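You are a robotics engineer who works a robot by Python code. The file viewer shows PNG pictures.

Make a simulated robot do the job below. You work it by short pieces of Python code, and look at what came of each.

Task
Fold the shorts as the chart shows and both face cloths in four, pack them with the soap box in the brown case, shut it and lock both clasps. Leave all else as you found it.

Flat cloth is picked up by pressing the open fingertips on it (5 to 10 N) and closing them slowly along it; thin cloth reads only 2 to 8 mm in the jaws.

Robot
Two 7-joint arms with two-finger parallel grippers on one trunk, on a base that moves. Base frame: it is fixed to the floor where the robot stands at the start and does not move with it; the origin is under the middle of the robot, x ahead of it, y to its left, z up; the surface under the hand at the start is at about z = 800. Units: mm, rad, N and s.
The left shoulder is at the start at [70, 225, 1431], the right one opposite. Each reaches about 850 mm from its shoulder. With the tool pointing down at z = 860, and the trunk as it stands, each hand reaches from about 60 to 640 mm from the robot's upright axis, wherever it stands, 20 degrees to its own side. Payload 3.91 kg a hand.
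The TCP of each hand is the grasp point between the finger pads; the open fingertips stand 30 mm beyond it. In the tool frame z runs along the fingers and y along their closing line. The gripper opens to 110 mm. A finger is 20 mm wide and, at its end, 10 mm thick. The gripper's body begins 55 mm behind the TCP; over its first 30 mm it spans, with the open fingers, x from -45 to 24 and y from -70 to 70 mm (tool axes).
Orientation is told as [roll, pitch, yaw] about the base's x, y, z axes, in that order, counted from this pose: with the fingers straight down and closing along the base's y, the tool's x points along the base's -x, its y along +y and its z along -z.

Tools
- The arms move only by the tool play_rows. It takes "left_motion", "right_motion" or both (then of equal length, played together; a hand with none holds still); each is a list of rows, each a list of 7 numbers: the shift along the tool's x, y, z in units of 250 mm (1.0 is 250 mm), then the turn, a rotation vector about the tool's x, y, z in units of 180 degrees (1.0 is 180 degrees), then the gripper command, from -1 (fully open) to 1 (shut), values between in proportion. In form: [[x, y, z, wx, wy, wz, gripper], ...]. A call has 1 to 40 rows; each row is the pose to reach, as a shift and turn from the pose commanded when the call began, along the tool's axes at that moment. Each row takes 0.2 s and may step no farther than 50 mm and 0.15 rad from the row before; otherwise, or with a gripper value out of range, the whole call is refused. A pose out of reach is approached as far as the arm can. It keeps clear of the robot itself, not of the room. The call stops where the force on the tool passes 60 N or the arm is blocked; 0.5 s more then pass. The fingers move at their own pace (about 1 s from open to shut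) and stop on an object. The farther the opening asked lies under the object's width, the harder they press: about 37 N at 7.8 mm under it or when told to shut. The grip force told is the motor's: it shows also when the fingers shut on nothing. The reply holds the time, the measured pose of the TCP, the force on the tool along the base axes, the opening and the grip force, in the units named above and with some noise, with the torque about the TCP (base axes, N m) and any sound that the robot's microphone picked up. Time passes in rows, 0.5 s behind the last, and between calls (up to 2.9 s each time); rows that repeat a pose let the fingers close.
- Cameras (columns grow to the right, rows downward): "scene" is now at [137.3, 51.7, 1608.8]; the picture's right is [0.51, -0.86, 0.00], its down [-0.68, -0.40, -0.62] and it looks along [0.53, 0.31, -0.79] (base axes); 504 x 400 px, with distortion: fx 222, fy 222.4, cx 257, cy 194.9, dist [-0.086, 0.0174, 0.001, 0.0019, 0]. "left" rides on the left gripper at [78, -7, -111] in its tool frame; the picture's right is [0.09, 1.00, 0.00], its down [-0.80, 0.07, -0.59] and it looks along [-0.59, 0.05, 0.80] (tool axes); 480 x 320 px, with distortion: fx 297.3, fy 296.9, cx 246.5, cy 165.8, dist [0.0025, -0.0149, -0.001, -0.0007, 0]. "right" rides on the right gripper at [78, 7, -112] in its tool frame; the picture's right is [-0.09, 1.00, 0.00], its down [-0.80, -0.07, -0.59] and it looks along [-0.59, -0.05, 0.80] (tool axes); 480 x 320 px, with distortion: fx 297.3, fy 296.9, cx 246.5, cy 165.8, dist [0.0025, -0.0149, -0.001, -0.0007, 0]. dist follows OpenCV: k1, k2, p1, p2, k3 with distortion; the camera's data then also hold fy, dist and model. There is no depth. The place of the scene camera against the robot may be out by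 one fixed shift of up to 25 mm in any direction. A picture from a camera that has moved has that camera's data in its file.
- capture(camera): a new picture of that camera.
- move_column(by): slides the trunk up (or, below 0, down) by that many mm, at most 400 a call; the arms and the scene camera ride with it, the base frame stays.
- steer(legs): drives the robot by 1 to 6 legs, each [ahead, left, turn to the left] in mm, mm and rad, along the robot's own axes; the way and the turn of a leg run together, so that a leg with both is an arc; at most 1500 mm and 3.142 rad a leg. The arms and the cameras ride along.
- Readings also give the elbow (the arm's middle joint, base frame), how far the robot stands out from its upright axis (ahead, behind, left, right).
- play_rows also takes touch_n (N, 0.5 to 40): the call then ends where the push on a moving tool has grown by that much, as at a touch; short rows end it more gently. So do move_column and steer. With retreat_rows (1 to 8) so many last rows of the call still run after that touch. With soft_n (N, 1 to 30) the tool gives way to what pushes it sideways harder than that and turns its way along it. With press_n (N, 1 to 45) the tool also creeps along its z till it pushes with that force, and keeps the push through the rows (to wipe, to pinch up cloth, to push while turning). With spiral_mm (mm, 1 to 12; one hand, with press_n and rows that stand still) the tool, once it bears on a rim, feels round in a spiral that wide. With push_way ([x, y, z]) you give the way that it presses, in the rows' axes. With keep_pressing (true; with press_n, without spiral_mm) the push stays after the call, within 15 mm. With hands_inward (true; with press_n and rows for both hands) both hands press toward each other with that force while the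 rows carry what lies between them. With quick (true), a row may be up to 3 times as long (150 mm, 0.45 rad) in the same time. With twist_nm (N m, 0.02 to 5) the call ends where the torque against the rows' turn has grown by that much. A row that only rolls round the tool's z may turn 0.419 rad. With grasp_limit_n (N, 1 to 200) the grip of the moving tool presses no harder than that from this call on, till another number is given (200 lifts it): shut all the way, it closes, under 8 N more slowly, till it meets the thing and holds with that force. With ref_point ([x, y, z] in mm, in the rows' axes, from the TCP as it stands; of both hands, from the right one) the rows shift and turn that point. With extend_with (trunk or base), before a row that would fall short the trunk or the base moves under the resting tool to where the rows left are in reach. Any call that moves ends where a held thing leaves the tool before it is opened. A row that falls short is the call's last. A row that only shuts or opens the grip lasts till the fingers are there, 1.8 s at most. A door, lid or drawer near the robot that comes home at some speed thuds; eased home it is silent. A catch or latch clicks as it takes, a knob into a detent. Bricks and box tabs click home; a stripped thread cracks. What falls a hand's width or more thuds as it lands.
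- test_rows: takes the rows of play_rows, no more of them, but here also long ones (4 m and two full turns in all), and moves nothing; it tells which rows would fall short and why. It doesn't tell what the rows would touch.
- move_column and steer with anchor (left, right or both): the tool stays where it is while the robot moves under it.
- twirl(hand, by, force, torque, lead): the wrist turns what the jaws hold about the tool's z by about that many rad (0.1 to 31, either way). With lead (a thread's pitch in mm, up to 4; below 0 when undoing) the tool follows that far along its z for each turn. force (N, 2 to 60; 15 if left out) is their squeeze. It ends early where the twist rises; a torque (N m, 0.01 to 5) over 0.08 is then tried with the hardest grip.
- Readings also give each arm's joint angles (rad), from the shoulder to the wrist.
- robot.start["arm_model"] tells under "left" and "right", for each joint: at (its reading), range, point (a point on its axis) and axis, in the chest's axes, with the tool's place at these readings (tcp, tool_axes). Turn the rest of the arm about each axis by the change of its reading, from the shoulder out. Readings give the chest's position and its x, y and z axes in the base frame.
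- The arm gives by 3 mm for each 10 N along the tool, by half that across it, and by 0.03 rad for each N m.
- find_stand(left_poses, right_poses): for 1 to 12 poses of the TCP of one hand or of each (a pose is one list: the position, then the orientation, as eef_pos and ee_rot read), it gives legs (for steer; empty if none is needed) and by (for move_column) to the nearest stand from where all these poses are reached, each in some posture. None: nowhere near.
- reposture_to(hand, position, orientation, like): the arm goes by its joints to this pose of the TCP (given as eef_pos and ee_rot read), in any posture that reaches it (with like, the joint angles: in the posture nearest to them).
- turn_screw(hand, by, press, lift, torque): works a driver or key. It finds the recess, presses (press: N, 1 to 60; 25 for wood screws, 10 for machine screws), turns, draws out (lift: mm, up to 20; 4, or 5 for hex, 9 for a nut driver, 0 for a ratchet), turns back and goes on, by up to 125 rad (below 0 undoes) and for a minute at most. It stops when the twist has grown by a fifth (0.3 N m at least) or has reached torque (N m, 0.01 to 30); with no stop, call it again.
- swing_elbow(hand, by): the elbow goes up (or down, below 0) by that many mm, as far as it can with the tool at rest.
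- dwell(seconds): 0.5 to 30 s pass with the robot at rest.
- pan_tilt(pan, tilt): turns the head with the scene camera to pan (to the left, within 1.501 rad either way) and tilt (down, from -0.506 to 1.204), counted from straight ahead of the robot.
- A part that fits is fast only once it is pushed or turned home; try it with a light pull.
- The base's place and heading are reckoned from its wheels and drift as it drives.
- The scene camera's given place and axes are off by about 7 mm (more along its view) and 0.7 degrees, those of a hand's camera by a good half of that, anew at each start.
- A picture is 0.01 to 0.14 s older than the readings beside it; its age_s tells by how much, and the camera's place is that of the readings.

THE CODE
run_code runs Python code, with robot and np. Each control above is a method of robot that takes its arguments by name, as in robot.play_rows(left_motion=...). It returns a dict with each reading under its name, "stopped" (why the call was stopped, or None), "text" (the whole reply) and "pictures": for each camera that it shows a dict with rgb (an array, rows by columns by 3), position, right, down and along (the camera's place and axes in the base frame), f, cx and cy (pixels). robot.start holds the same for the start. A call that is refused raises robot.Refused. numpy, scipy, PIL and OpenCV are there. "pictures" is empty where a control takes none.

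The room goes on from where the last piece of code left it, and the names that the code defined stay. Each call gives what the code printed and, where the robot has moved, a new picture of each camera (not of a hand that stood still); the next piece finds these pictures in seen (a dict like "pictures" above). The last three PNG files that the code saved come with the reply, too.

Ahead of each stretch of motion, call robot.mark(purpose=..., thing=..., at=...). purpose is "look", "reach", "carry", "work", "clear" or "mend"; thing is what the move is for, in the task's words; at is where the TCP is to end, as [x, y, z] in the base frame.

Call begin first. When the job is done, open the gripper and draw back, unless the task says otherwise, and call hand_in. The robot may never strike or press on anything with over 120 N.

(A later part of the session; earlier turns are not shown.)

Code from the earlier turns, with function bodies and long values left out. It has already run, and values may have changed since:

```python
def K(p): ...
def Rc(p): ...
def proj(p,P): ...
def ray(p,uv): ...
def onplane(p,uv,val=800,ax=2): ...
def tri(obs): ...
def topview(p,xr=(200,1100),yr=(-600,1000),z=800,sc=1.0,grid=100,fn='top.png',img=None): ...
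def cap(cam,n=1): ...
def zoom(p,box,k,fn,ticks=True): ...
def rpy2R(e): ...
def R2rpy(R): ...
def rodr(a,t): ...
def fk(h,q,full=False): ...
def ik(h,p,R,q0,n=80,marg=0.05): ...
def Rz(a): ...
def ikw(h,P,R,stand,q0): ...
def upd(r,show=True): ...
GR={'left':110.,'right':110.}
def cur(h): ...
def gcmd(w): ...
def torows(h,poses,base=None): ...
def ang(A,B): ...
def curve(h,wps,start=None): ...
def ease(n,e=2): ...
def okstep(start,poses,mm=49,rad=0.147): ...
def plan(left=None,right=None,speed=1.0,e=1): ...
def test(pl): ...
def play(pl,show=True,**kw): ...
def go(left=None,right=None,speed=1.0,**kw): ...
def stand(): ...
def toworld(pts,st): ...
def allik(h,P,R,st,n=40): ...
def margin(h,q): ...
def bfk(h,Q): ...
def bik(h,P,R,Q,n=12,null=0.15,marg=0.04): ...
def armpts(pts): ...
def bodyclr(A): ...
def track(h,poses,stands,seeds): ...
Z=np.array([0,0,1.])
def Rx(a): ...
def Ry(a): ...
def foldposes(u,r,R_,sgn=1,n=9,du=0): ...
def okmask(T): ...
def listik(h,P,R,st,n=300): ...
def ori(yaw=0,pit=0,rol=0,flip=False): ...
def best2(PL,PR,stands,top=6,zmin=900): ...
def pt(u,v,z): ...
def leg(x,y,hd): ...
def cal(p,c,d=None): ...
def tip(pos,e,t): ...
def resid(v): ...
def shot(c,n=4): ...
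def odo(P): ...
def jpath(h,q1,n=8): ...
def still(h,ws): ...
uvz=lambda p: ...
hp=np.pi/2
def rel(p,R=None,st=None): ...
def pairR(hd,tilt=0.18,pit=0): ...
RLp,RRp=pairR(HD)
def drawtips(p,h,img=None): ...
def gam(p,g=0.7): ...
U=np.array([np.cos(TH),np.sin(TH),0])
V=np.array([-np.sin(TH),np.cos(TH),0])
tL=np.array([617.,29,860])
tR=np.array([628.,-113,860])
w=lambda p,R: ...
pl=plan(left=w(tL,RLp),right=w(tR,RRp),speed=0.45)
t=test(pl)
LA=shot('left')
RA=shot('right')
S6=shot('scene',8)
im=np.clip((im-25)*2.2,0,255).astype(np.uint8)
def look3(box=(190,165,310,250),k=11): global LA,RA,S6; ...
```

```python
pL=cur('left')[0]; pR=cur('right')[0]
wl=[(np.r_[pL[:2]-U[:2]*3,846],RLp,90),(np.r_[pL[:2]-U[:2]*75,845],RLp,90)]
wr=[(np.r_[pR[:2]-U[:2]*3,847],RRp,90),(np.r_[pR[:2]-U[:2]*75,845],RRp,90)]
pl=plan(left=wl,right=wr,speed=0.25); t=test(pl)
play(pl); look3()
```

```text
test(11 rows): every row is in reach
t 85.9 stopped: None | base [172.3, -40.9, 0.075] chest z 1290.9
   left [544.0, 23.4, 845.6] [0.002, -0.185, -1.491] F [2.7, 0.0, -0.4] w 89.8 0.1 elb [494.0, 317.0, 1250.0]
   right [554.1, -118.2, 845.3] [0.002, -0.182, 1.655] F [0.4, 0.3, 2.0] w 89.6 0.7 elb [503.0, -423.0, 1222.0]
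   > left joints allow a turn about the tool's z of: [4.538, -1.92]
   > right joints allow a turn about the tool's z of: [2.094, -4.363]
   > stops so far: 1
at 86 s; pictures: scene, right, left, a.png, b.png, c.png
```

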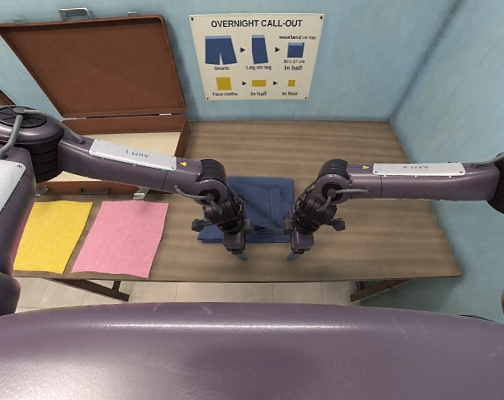

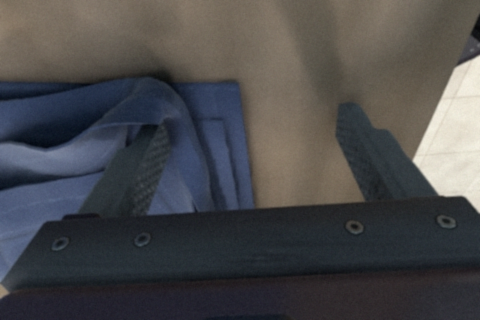

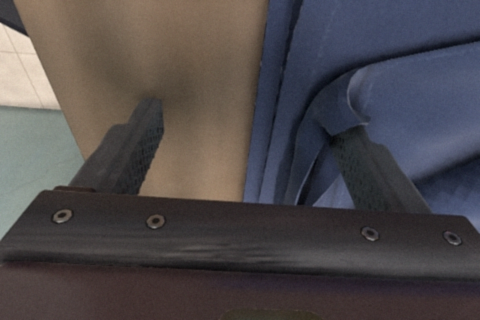

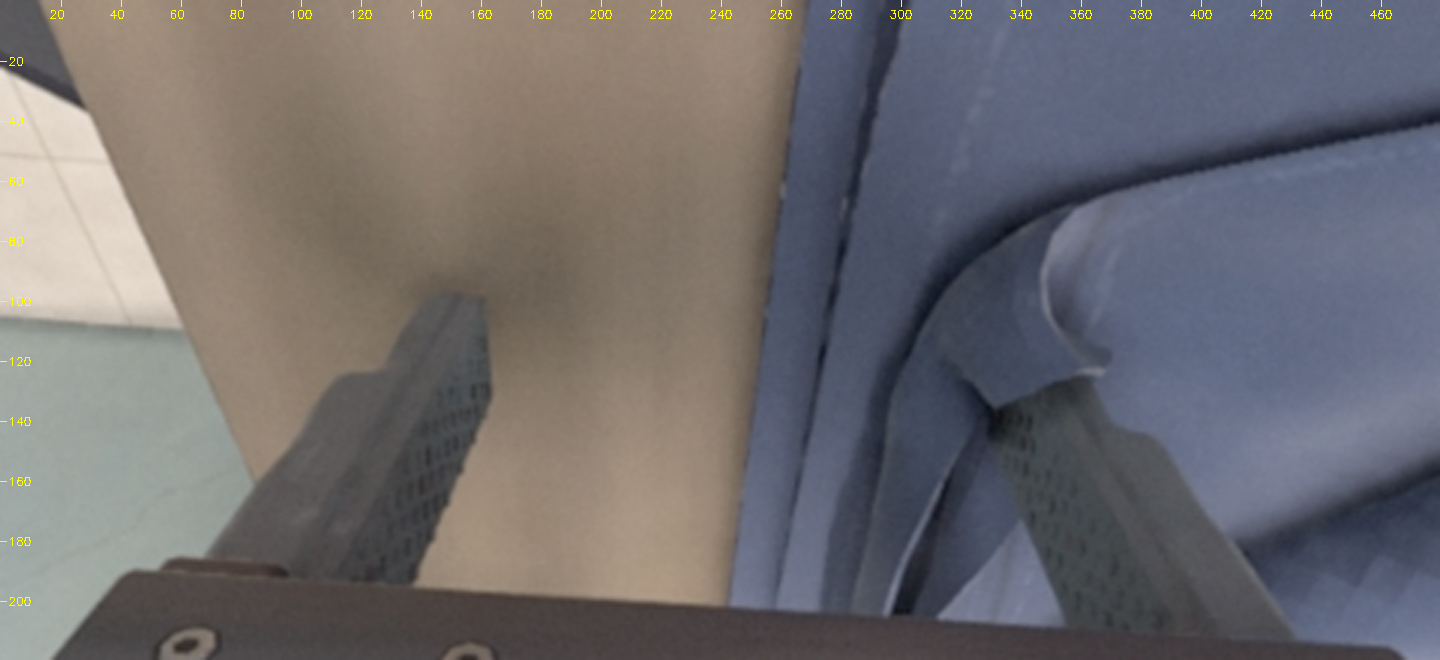

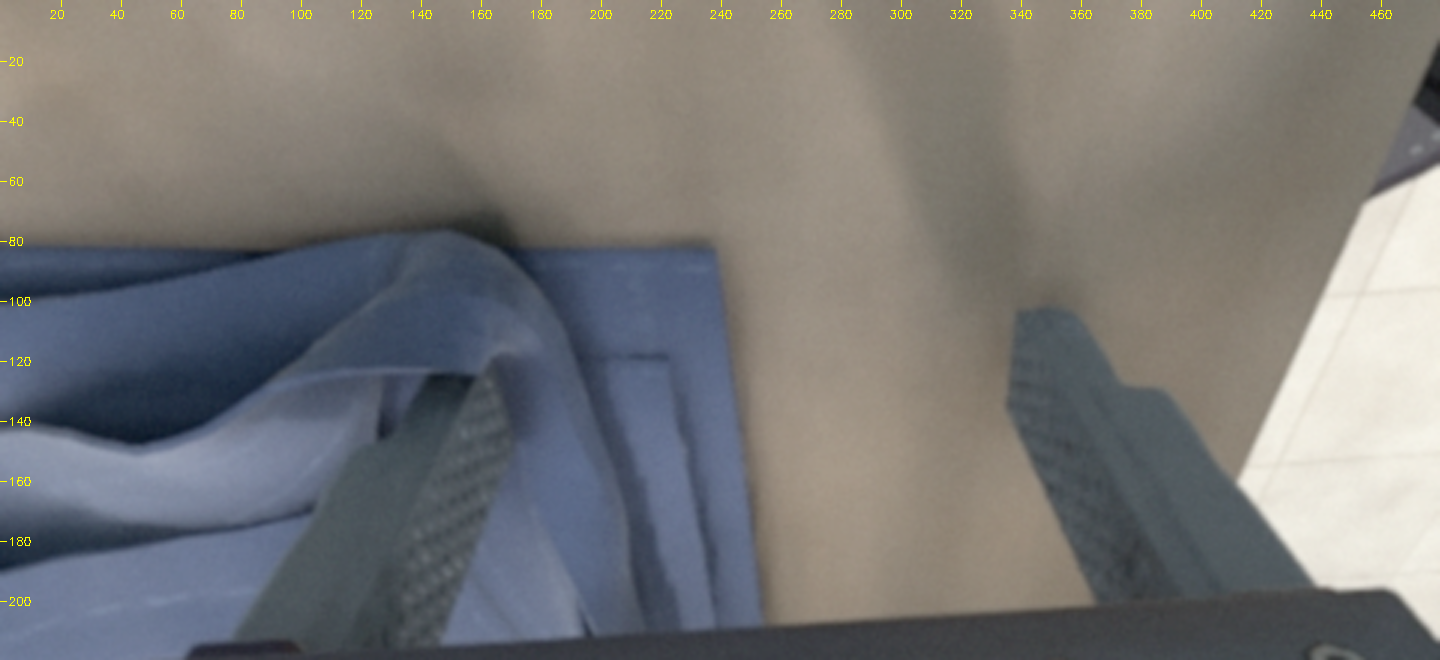

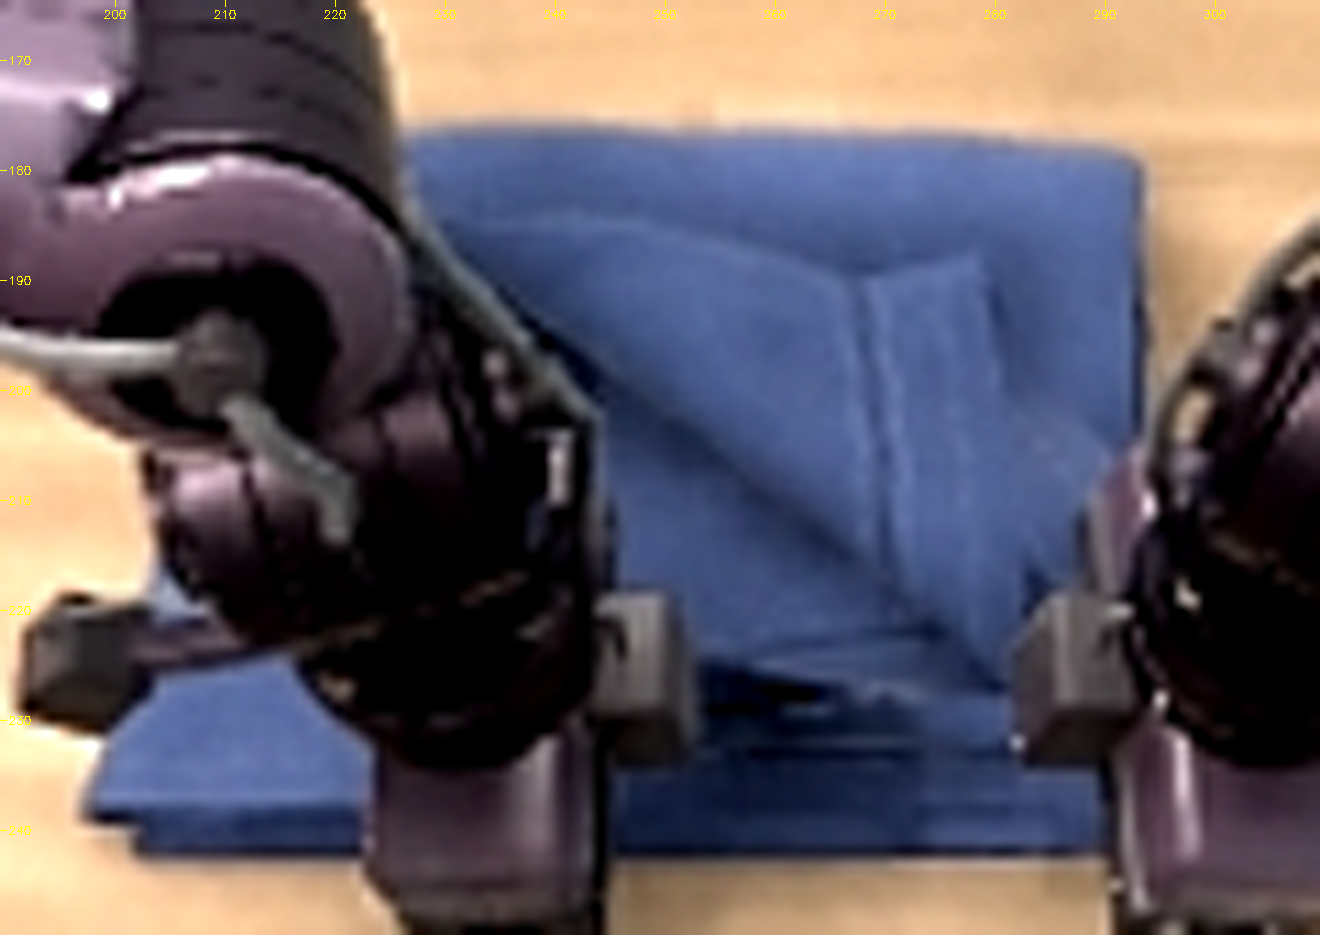

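```python
pL=cur('left')[0]; pR=cur('right')[0]
wl=[(pL-U*22+V*8+Z*1,RLp,90),(pL-U*42+V*16+Z*4,RLp,90)]
wr=[(pR-U*22+Z*2,RRp,90),(pR-U*42+Z*5,RRp,90)]
go(left=wl,right=wr,speed=0.25,show=False)
pL=cur('left')[0]; pR=cur('right')[0]
go(left=[(pL+[-4,4,40],RLp,90),(pL+[80,110,110],RLp,90)],right=[(pR+[-4,-4,40],RRp,90),(pR+[120,-70,110],RRp,90)],speed=0.9)
look3()
```

```text
t 89.9 stopped: None | base [172.3, -40.9, 0.075] chest z 1291.6
   left [581.4, 146.7, 957.4] [0.0, -0.185, -1.482] F [-0.7, 2.1, -1.1] w 89.6 0.0 elb [420.0, 416.0, 1320.0]
   right [632.6, -191.0, 959.6] [0.002, -0.185, 1.655] F [-0.8, 0.8, 0.8] w 89.6 0.1 elb [475.0, -470.0, 1285.0]
   > left joints allow a turn about the tool's z of: [4.189, -1.92]
   > right joints allow a turn about the tool's z of: [2.094, -4.189]
   > stops so far: 1
at 90 s; pictures: scene, right, left, a.png, b.png, c.png
```

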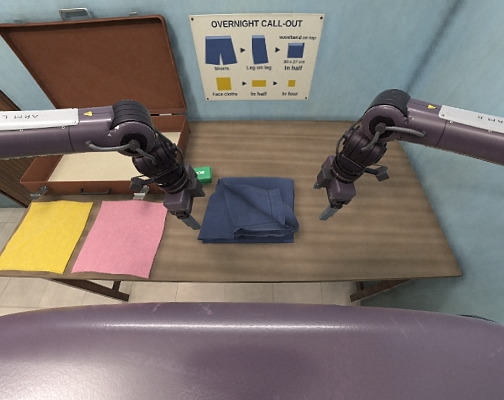

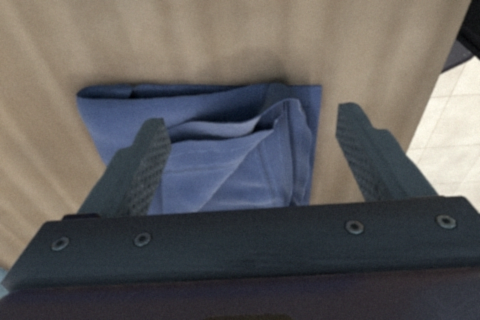

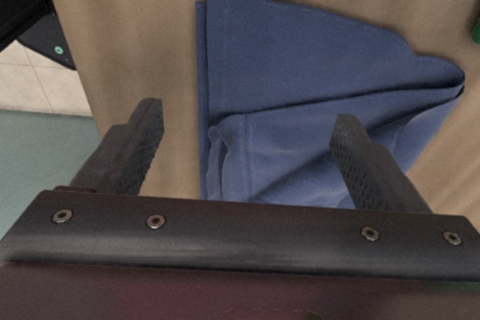

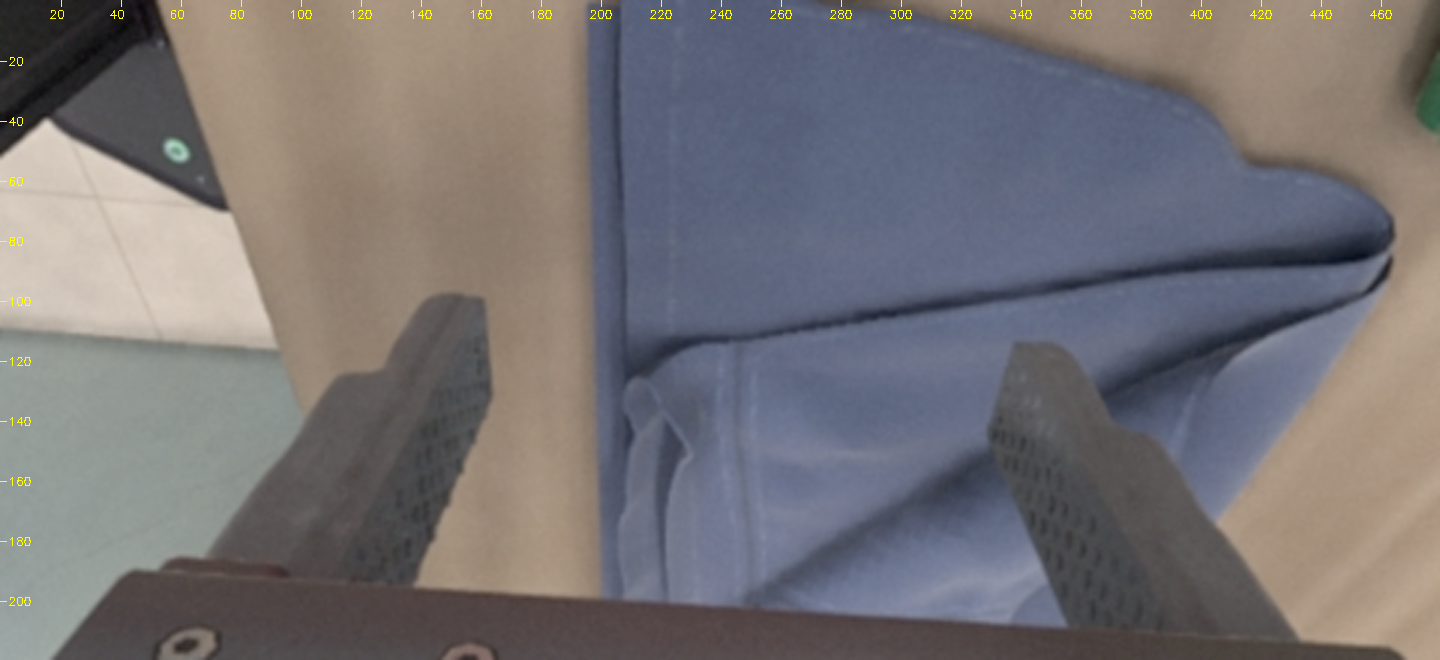

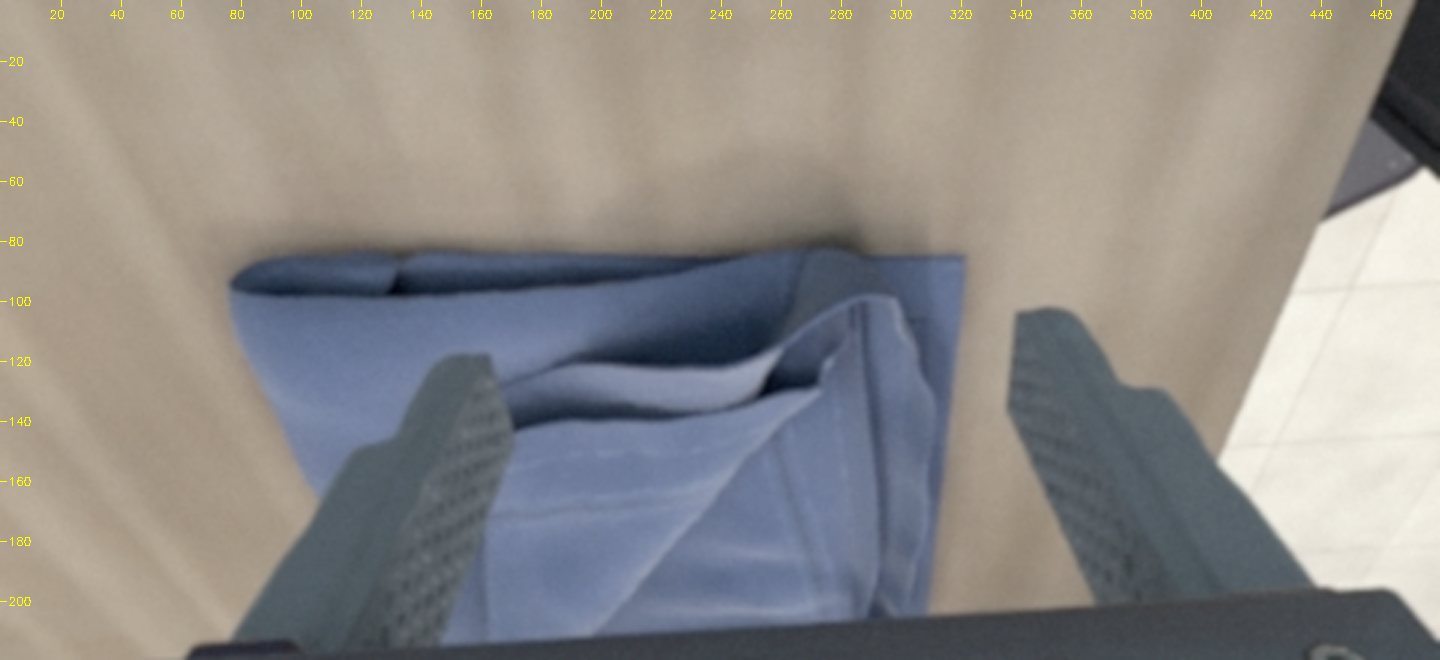

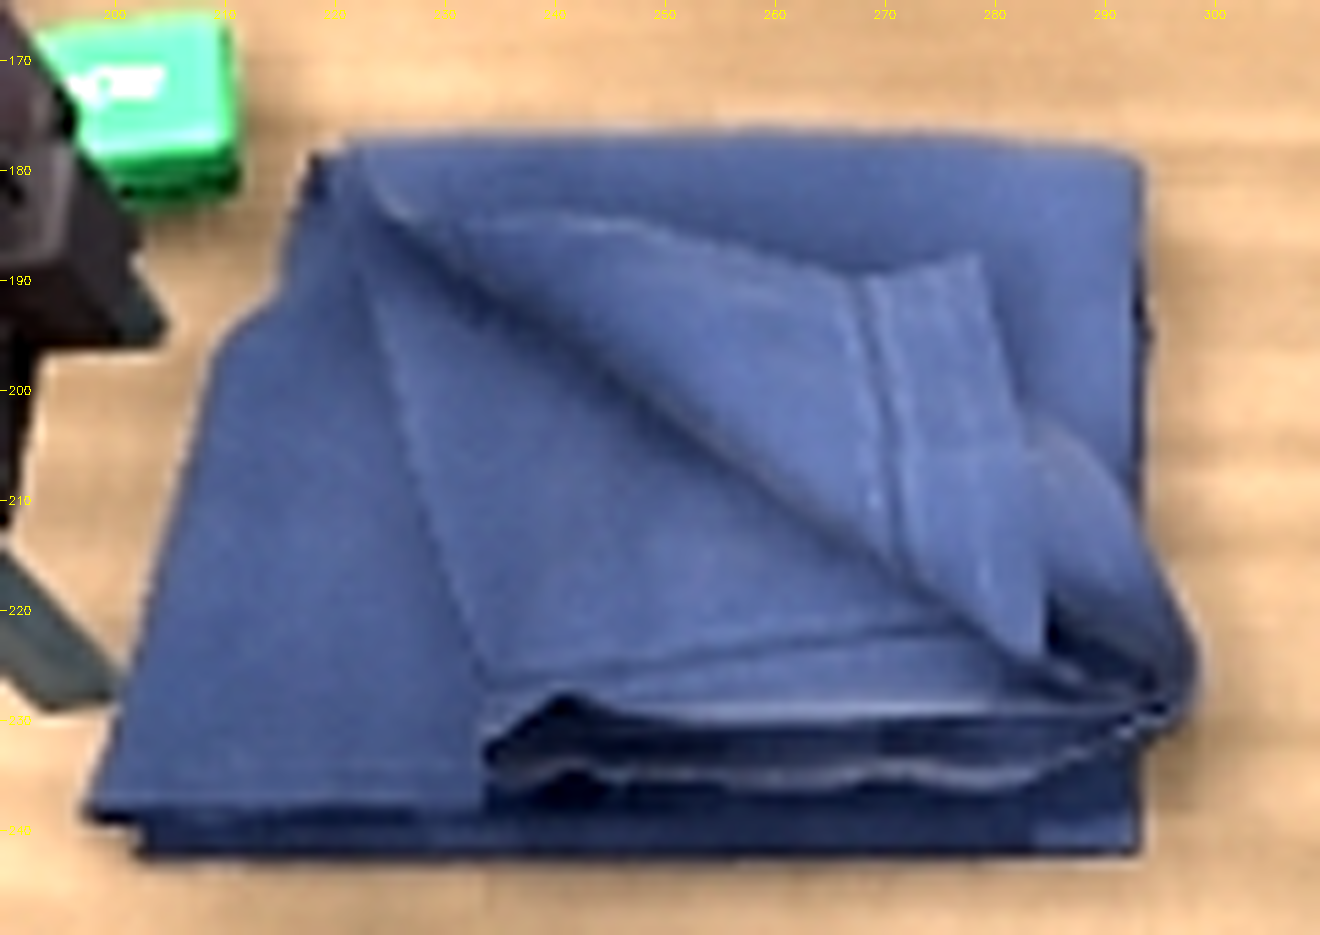

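```python
print('diag fold ends',tri([(S6,(284,224)),(RA,(272,129))]))
print('corner',onplane(S6,[(278.5,187.7),(267,189.5),(284,224),(246,185),(223,180),(233.5,233),(234,226.5)],828))
print('inner band corner',tri([(S6,(233.5,233)),(LA,(212,127))]),tri([(S6,(234,226.5)),(LA,(246,113))]))
def boost(p): return np.clip((p['rgb'].astype(float)-20)*1.9,0,255).astype(np.uint8)
topview(S6,fn='a.png',sc=3,yr=(-180,200),xr=(510,840),z=826,grid=20,img=boost(S6))
topview(RA,fn='b.png',sc=3,yr=(-180,200),xr=(510,840),z=826,grid=20)
```

```text
diag fold ends (array([607.9, -97.6, 828.2]), [[0.2, 0.3], [-0.9, 0.7]])
corner [[743.2 -77.2 828. ]
 [733.2 -38.3 828. ]
 [609.  -97.1 828. ]
 [747.   34.9 828. ]
 [763.  117.9 828. ]
 [568.5  55.3 828. ]
 [589.9  56.5 828. ]]
inner band corner (array([562.5,  54.8, 836.6]), [[-0.4, 0.8], [2.2, 1.6]]) (array([593.7,  59.5, 813.2]), [[-0.3, 0.8], [2.1, 1.5]])
at 90 s; pictures: a.png, b.png
```

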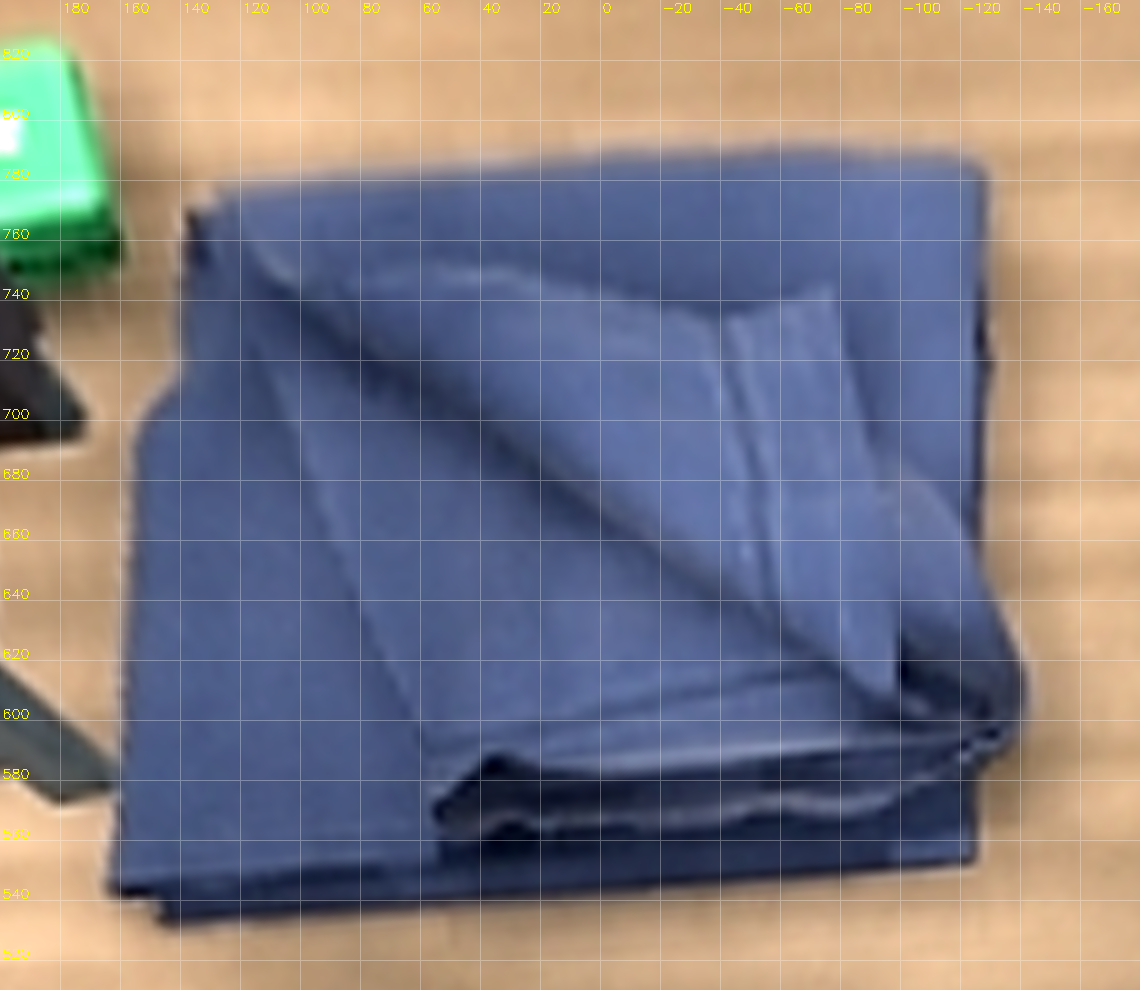

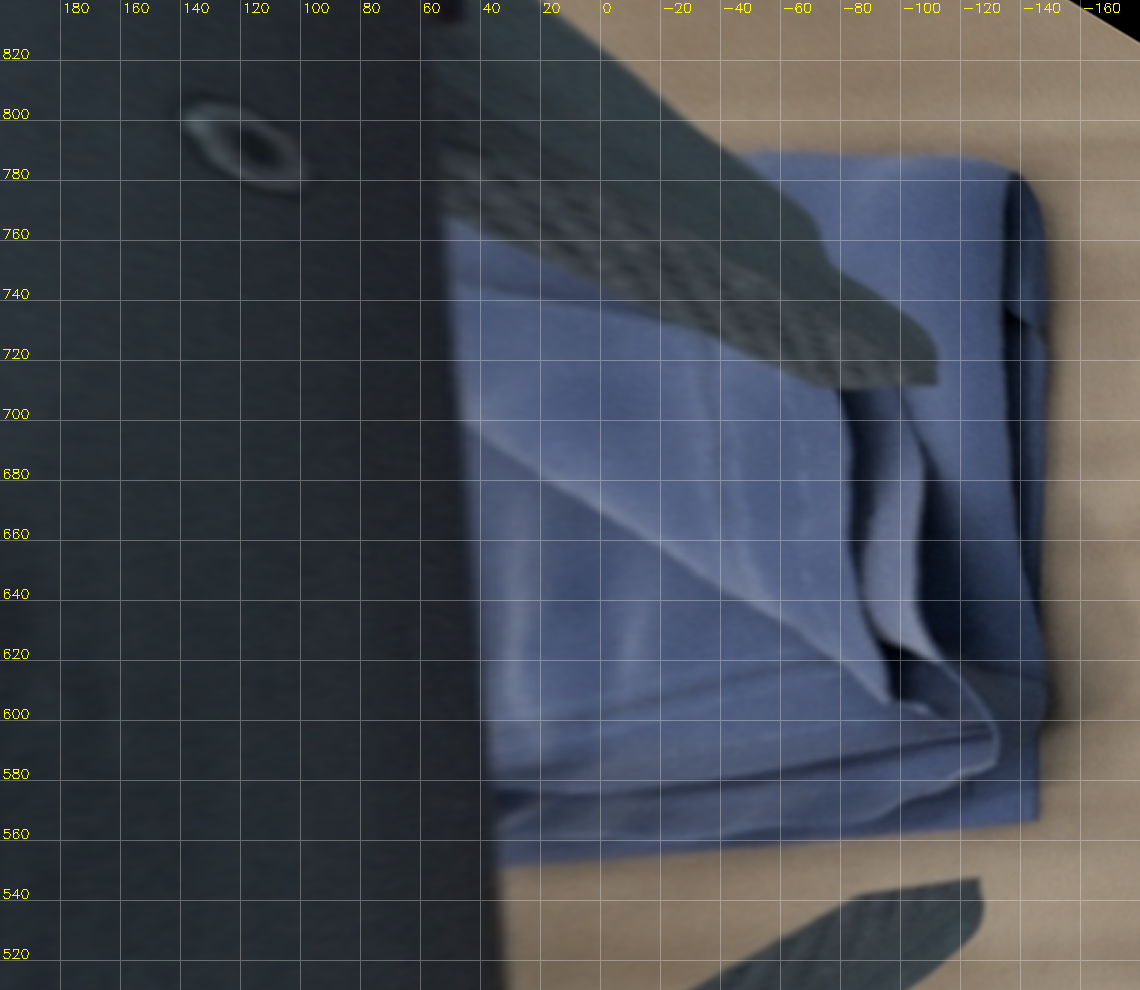

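```python
n=np.array([0.82,-0.572,0]); Rd=ori(np.arctan2(n[1],n[0])-hp)
g=np.array([743.,-75,0])-n*30
pl=plan(left=[(g+Z*895,Rd,32)],right=[([600,-260,960],RRp,90)],speed=0.9); t=test(pl)
if 'every row' in t['text']:
    robot.mark(purpose="mend",thing="turned-back corner of the waistband",at=(g+Z*845).tolist())
    play(pl)
    LB=shot('left'); zoom(gam(LB),(0,0,480,220),3,'a.png')
    topview(LB,fn='b.png',sc=5,yr=(-140,40),xr=(640,800),z=830,grid=20,img=gam(LB))
```

```text
test(7 rows): every row is in reach
t 92.5 stopped: None | base [172.3, -40.9, 0.075] chest z 1291.4
   left [716.6, -59.6, 895.1] [-0.007, 0.0, -2.183] F [0.2, 0.9, 0.1] w 32.2 0.1 elb [519.0, 126.0, 1276.0]
   right [599.8, -260.7, 960.0] [0.002, -0.178, 1.655] F [0.1, 0.7, -0.2] w 89.6 0.1 elb [417.0, -516.0, 1289.0]
   > left joints allow a turn about the tool's z of: [3.84, -2.967]
   > right joints allow a turn about the tool's z of: [2.094, -3.84]
   > stops so far: 1
at 92 s; pictures: scene, right, left, a.png, b.png
```

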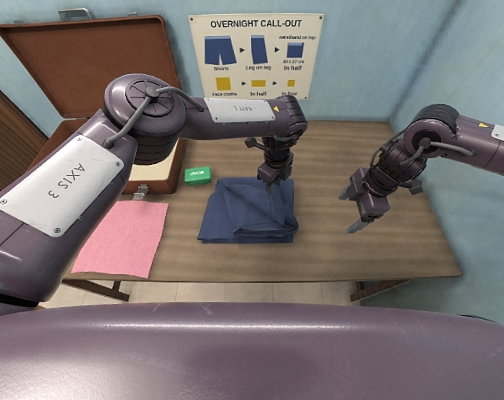

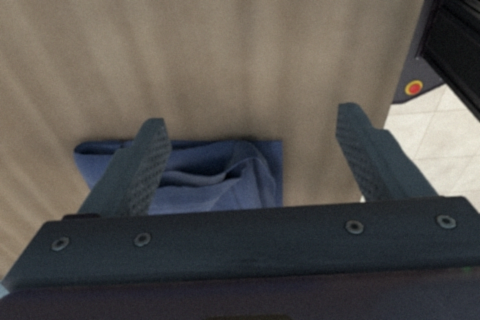

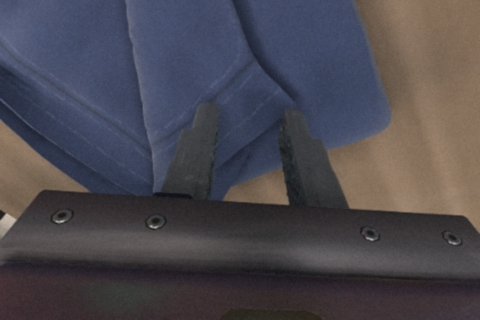

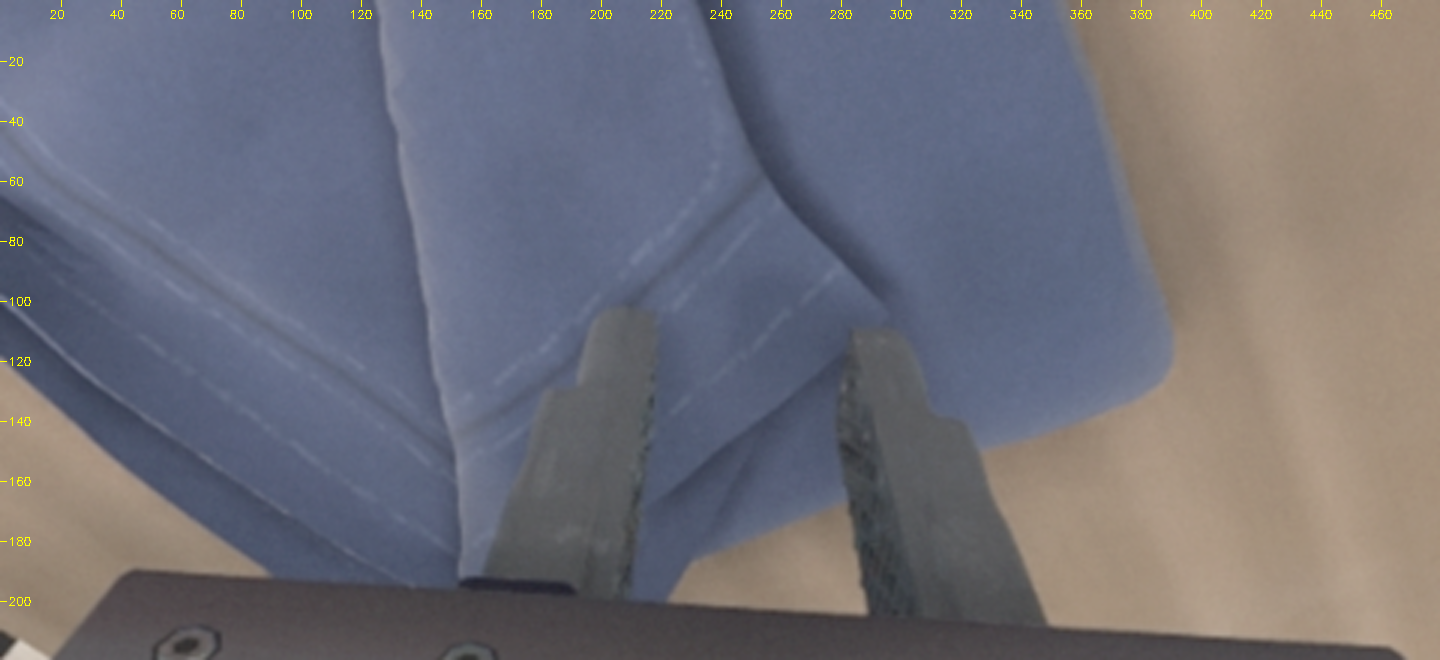

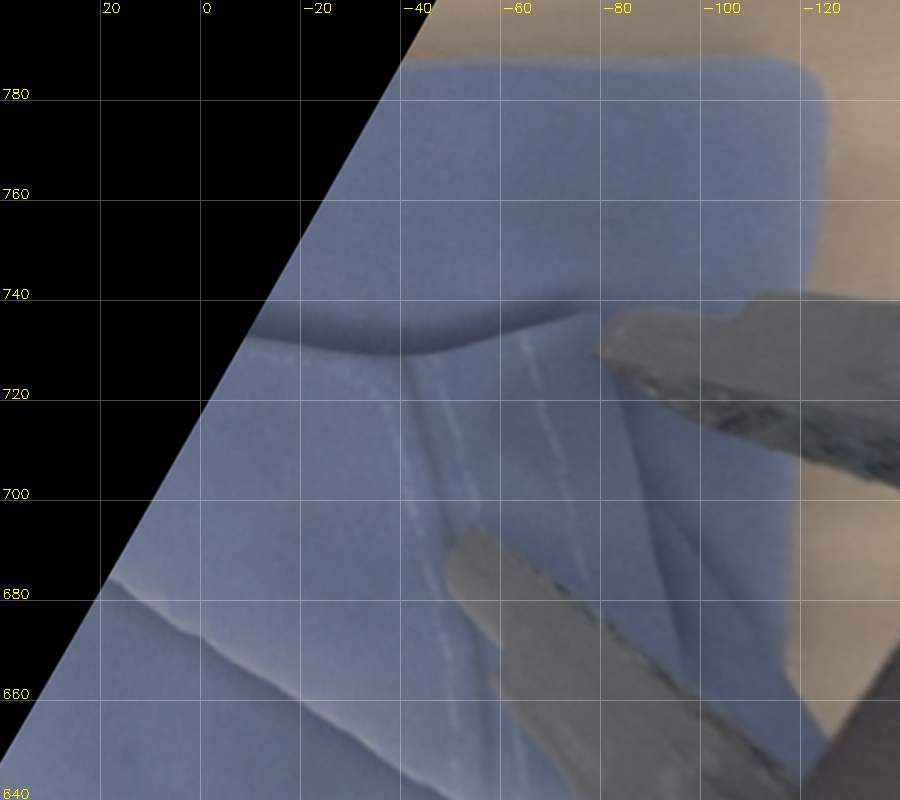

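```python
g=np.array([713.5,-60.5,0])
go(left=[(g+Z*846,Rd,32)],speed=0.4,show=False)
r=upd(robot.play_rows(left_motion=still('left',[32]*5),press_n=5))
LB=shot('left',2); zoom(gam(LB),(120,20,380,215),4,'a.png')
```

```text
t 95.0 stopped: None | base [172.3, -40.9, 0.076] chest z 1291.0
   left [713.8, -60.2, 842.4] [0.004, 0.0, -2.182] F [1.3, 2.7, 3.6] w 32.2 0.3 elb [510.0, 113.0, 1233.0]
   right [599.7, -260.7, 960.1] [0.002, -0.178, 1.656] F [-0.1, 1.0, 0.2] w 89.6 0.0 elb [417.0, -516.0, 1288.0]
   > left joints allow a turn about the tool's z of: [3.665, -3.665]
   > stops so far: 1
at 95 s; pictures: scene, left, a.png
```

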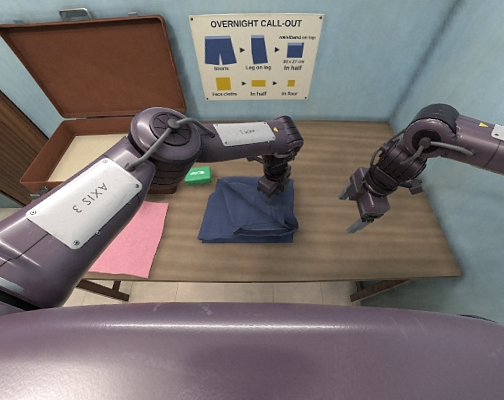

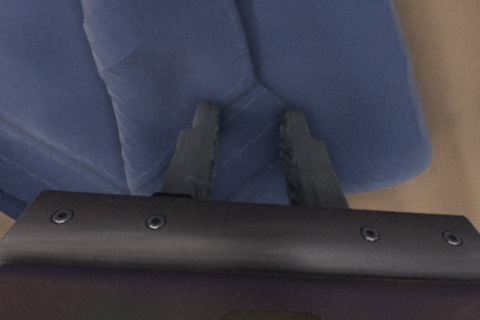

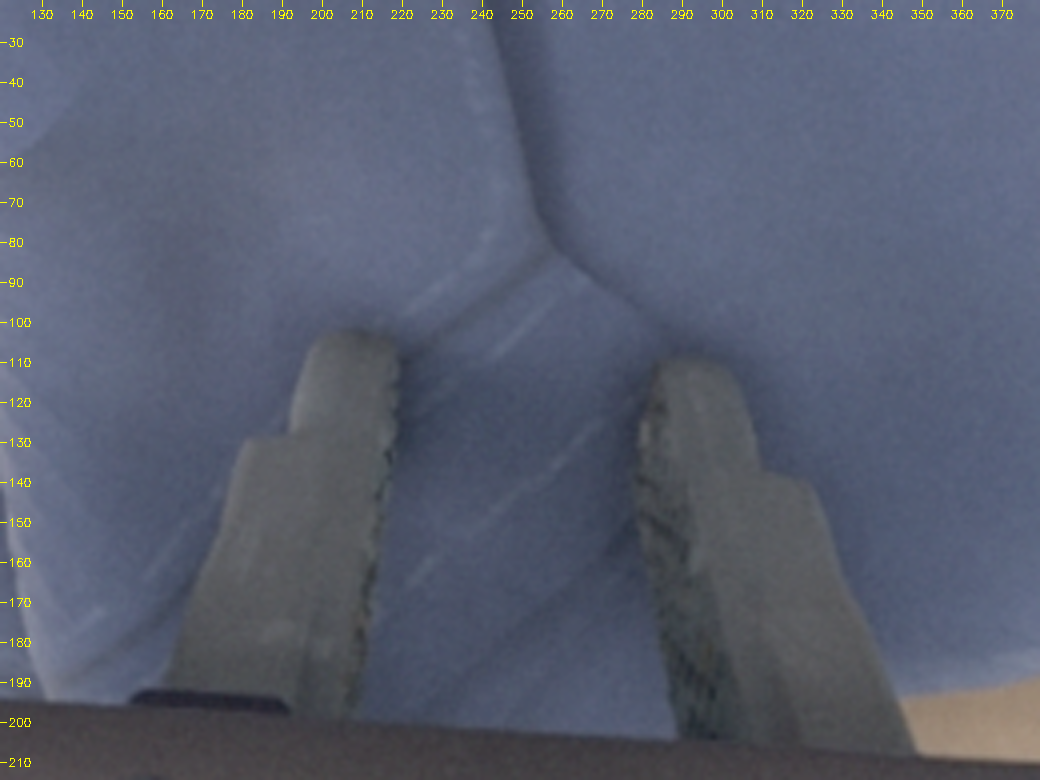

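```python
r=upd(robot.play_rows(left_motion=still('left',[24,16,0]),press_n=5)); GR['left']=0
p=cur('left')[0]
go(left=[(p+Z*45-n*12,Rd,0)],speed=0.4)
look3()
```

```text
t 104.4 stopped: None | base [172.3, -40.9, 0.075] chest z 1291.0
   left [714.3, -60.2, 841.9] [0.003, 0.002, -2.178] F [0.0, 2.9, 4.7] w 5.6 3.8 elb [510.0, 112.0, 1232.0]
   right [599.7, -260.7, 960.2] [0.002, -0.178, 1.655] F [-0.1, 0.9, 0.1] w 89.6 0.0 elb [417.0, -516.0, 1288.0]
   > left joints allow a turn about the tool's z of: [3.665, -3.665]
   > stops so far: 1
t 105.8 stopped: None | base [172.3, -40.9, 0.075] chest z 1290.9
   left [703.6, -53.1, 885.0] [0.002, 0.002, -2.18] F [0.1, 1.8, -1.3] w 2.9 36.7 elb [522.0, 147.0, 1266.0]
   right [600.0, -260.9, 960.0] [0.002, -0.178, 1.655] F [0.3, 0.3, -0.3] w 89.6 0.0 elb [417.0, -516.0, 1288.0]
   > left joints allow a turn about the tool's z of: [3.84, -2.967]
   > stops so far: 1
at 106 s; pictures: scene, left, a.png, b.png, c.png
```

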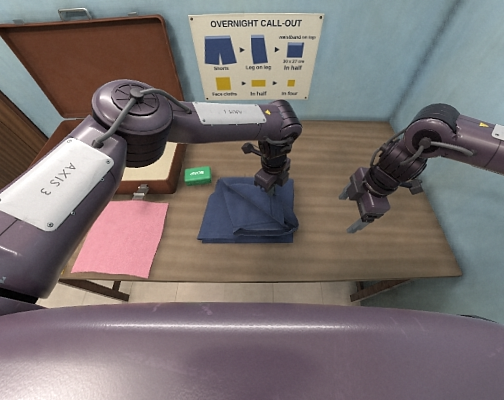

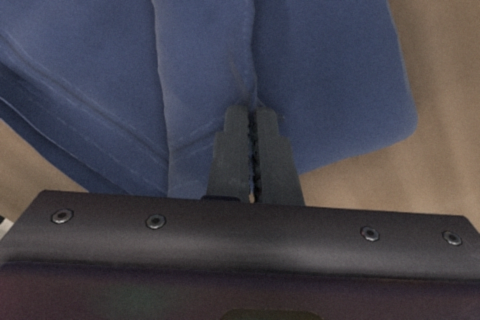

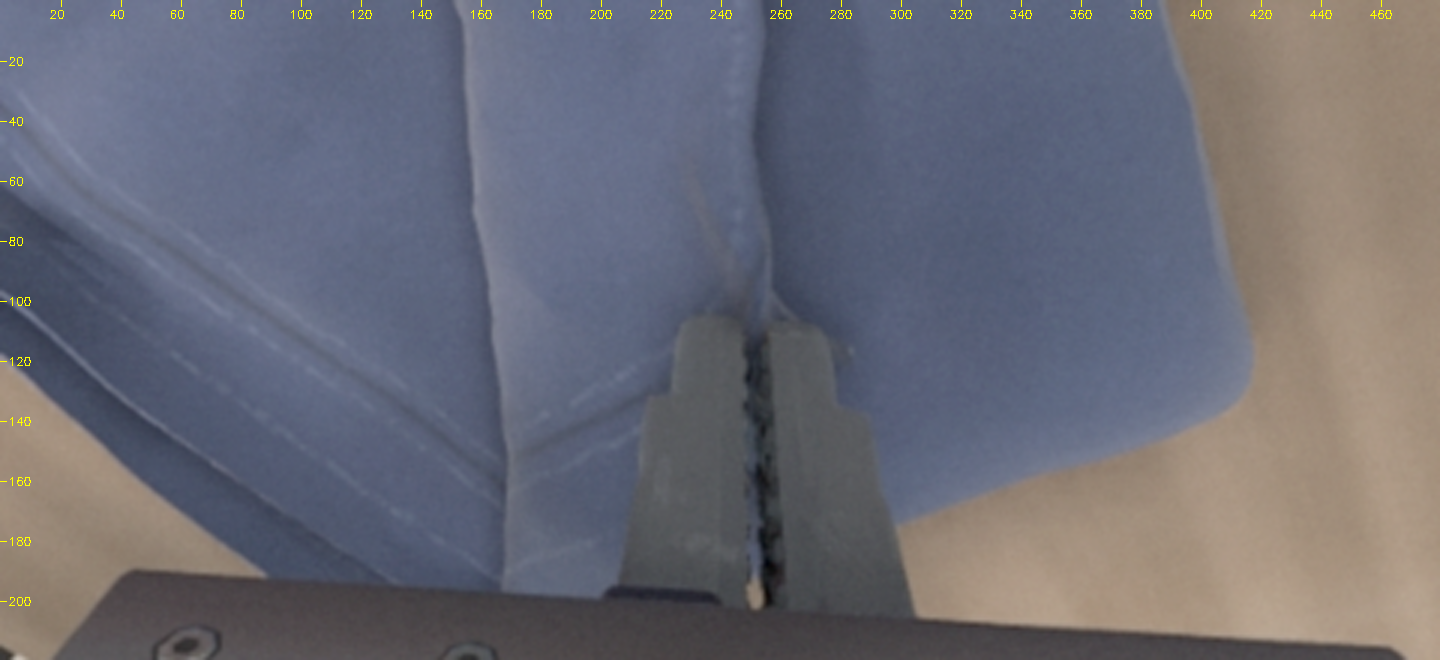

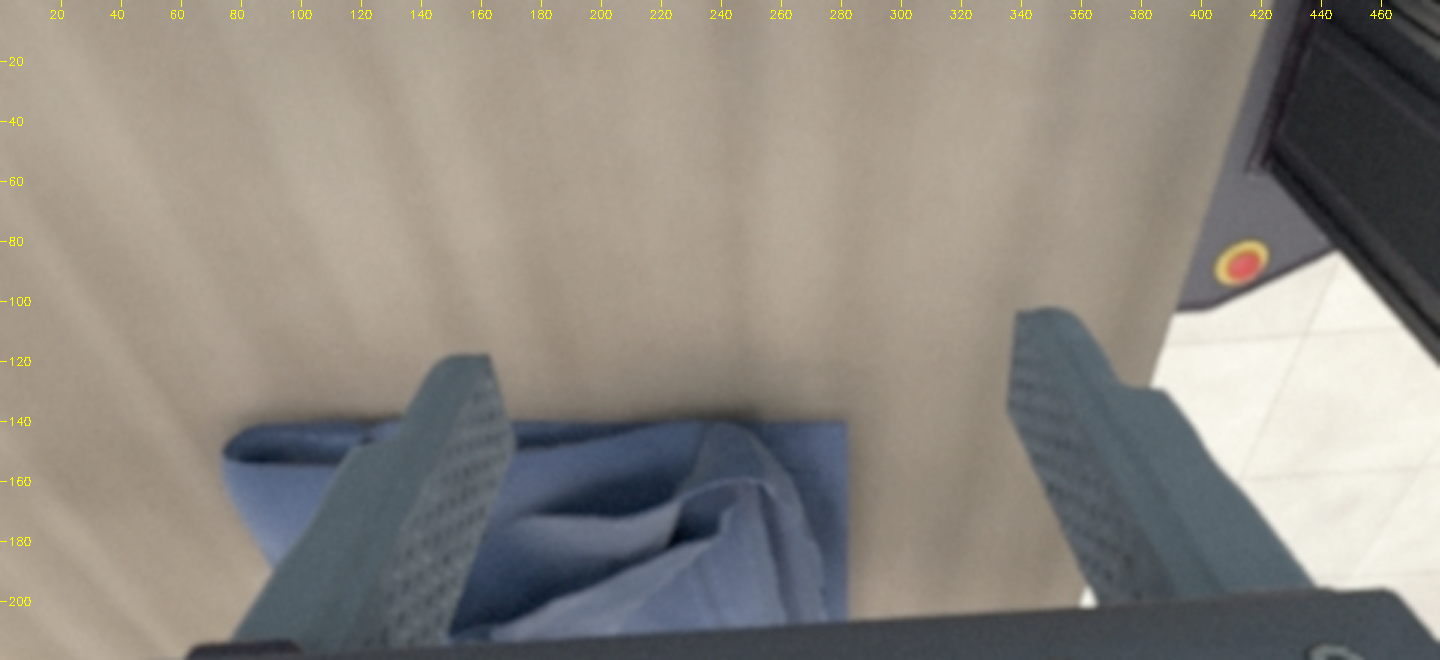

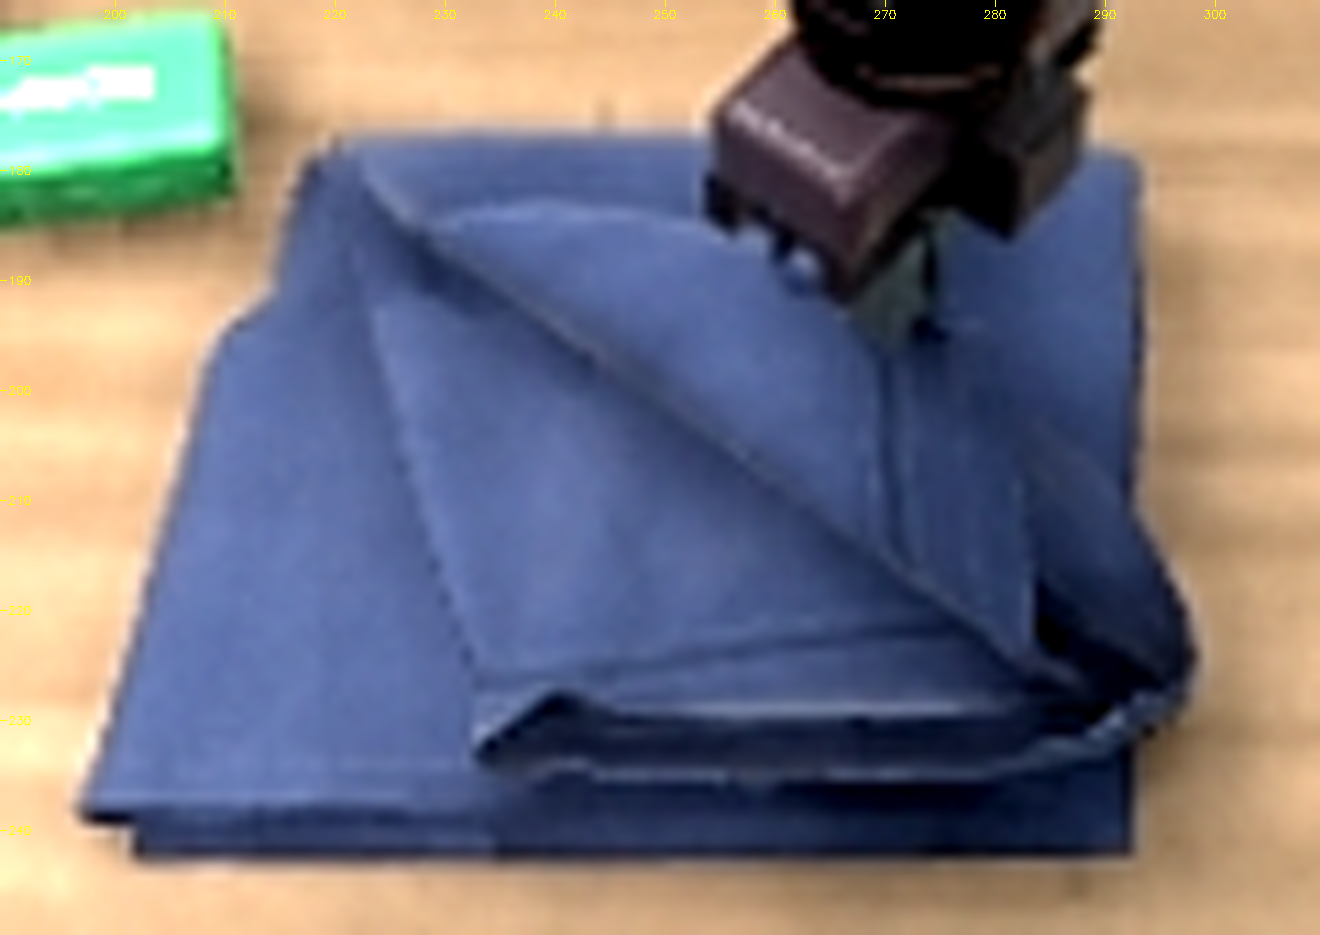

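```python
pl=plan(left=[([665,-25,915],Rd,0),([622,8,905],Rd,0),([590,30,872],Rd,0)],speed=0.4); t=test(pl)
play(pl); look3()
```

```text
test(9 rows): every row is in reach
t 108.8 stopped: None | base [172.3, -40.9, 0.075] chest z 1290.4
   left [590.7, 30.8, 872.0] [-0.005, -0.004, -2.18] F [0.0, 2.1, -2.5] w 2.9 37.2 elb [514.0, 271.0, 1276.0]
   right [600.0, -260.8, 960.0] [0.002, -0.178, 1.655] F [0.7, 0.9, 0.1] w 89.6 0.0 elb [417.0, -516.0, 1288.0]
   > left joints allow a turn about the tool's z of: [4.014, -2.443]
   > stops so far: 1
at 109 s; pictures: scene, left, a.png, b.png, c.png
```

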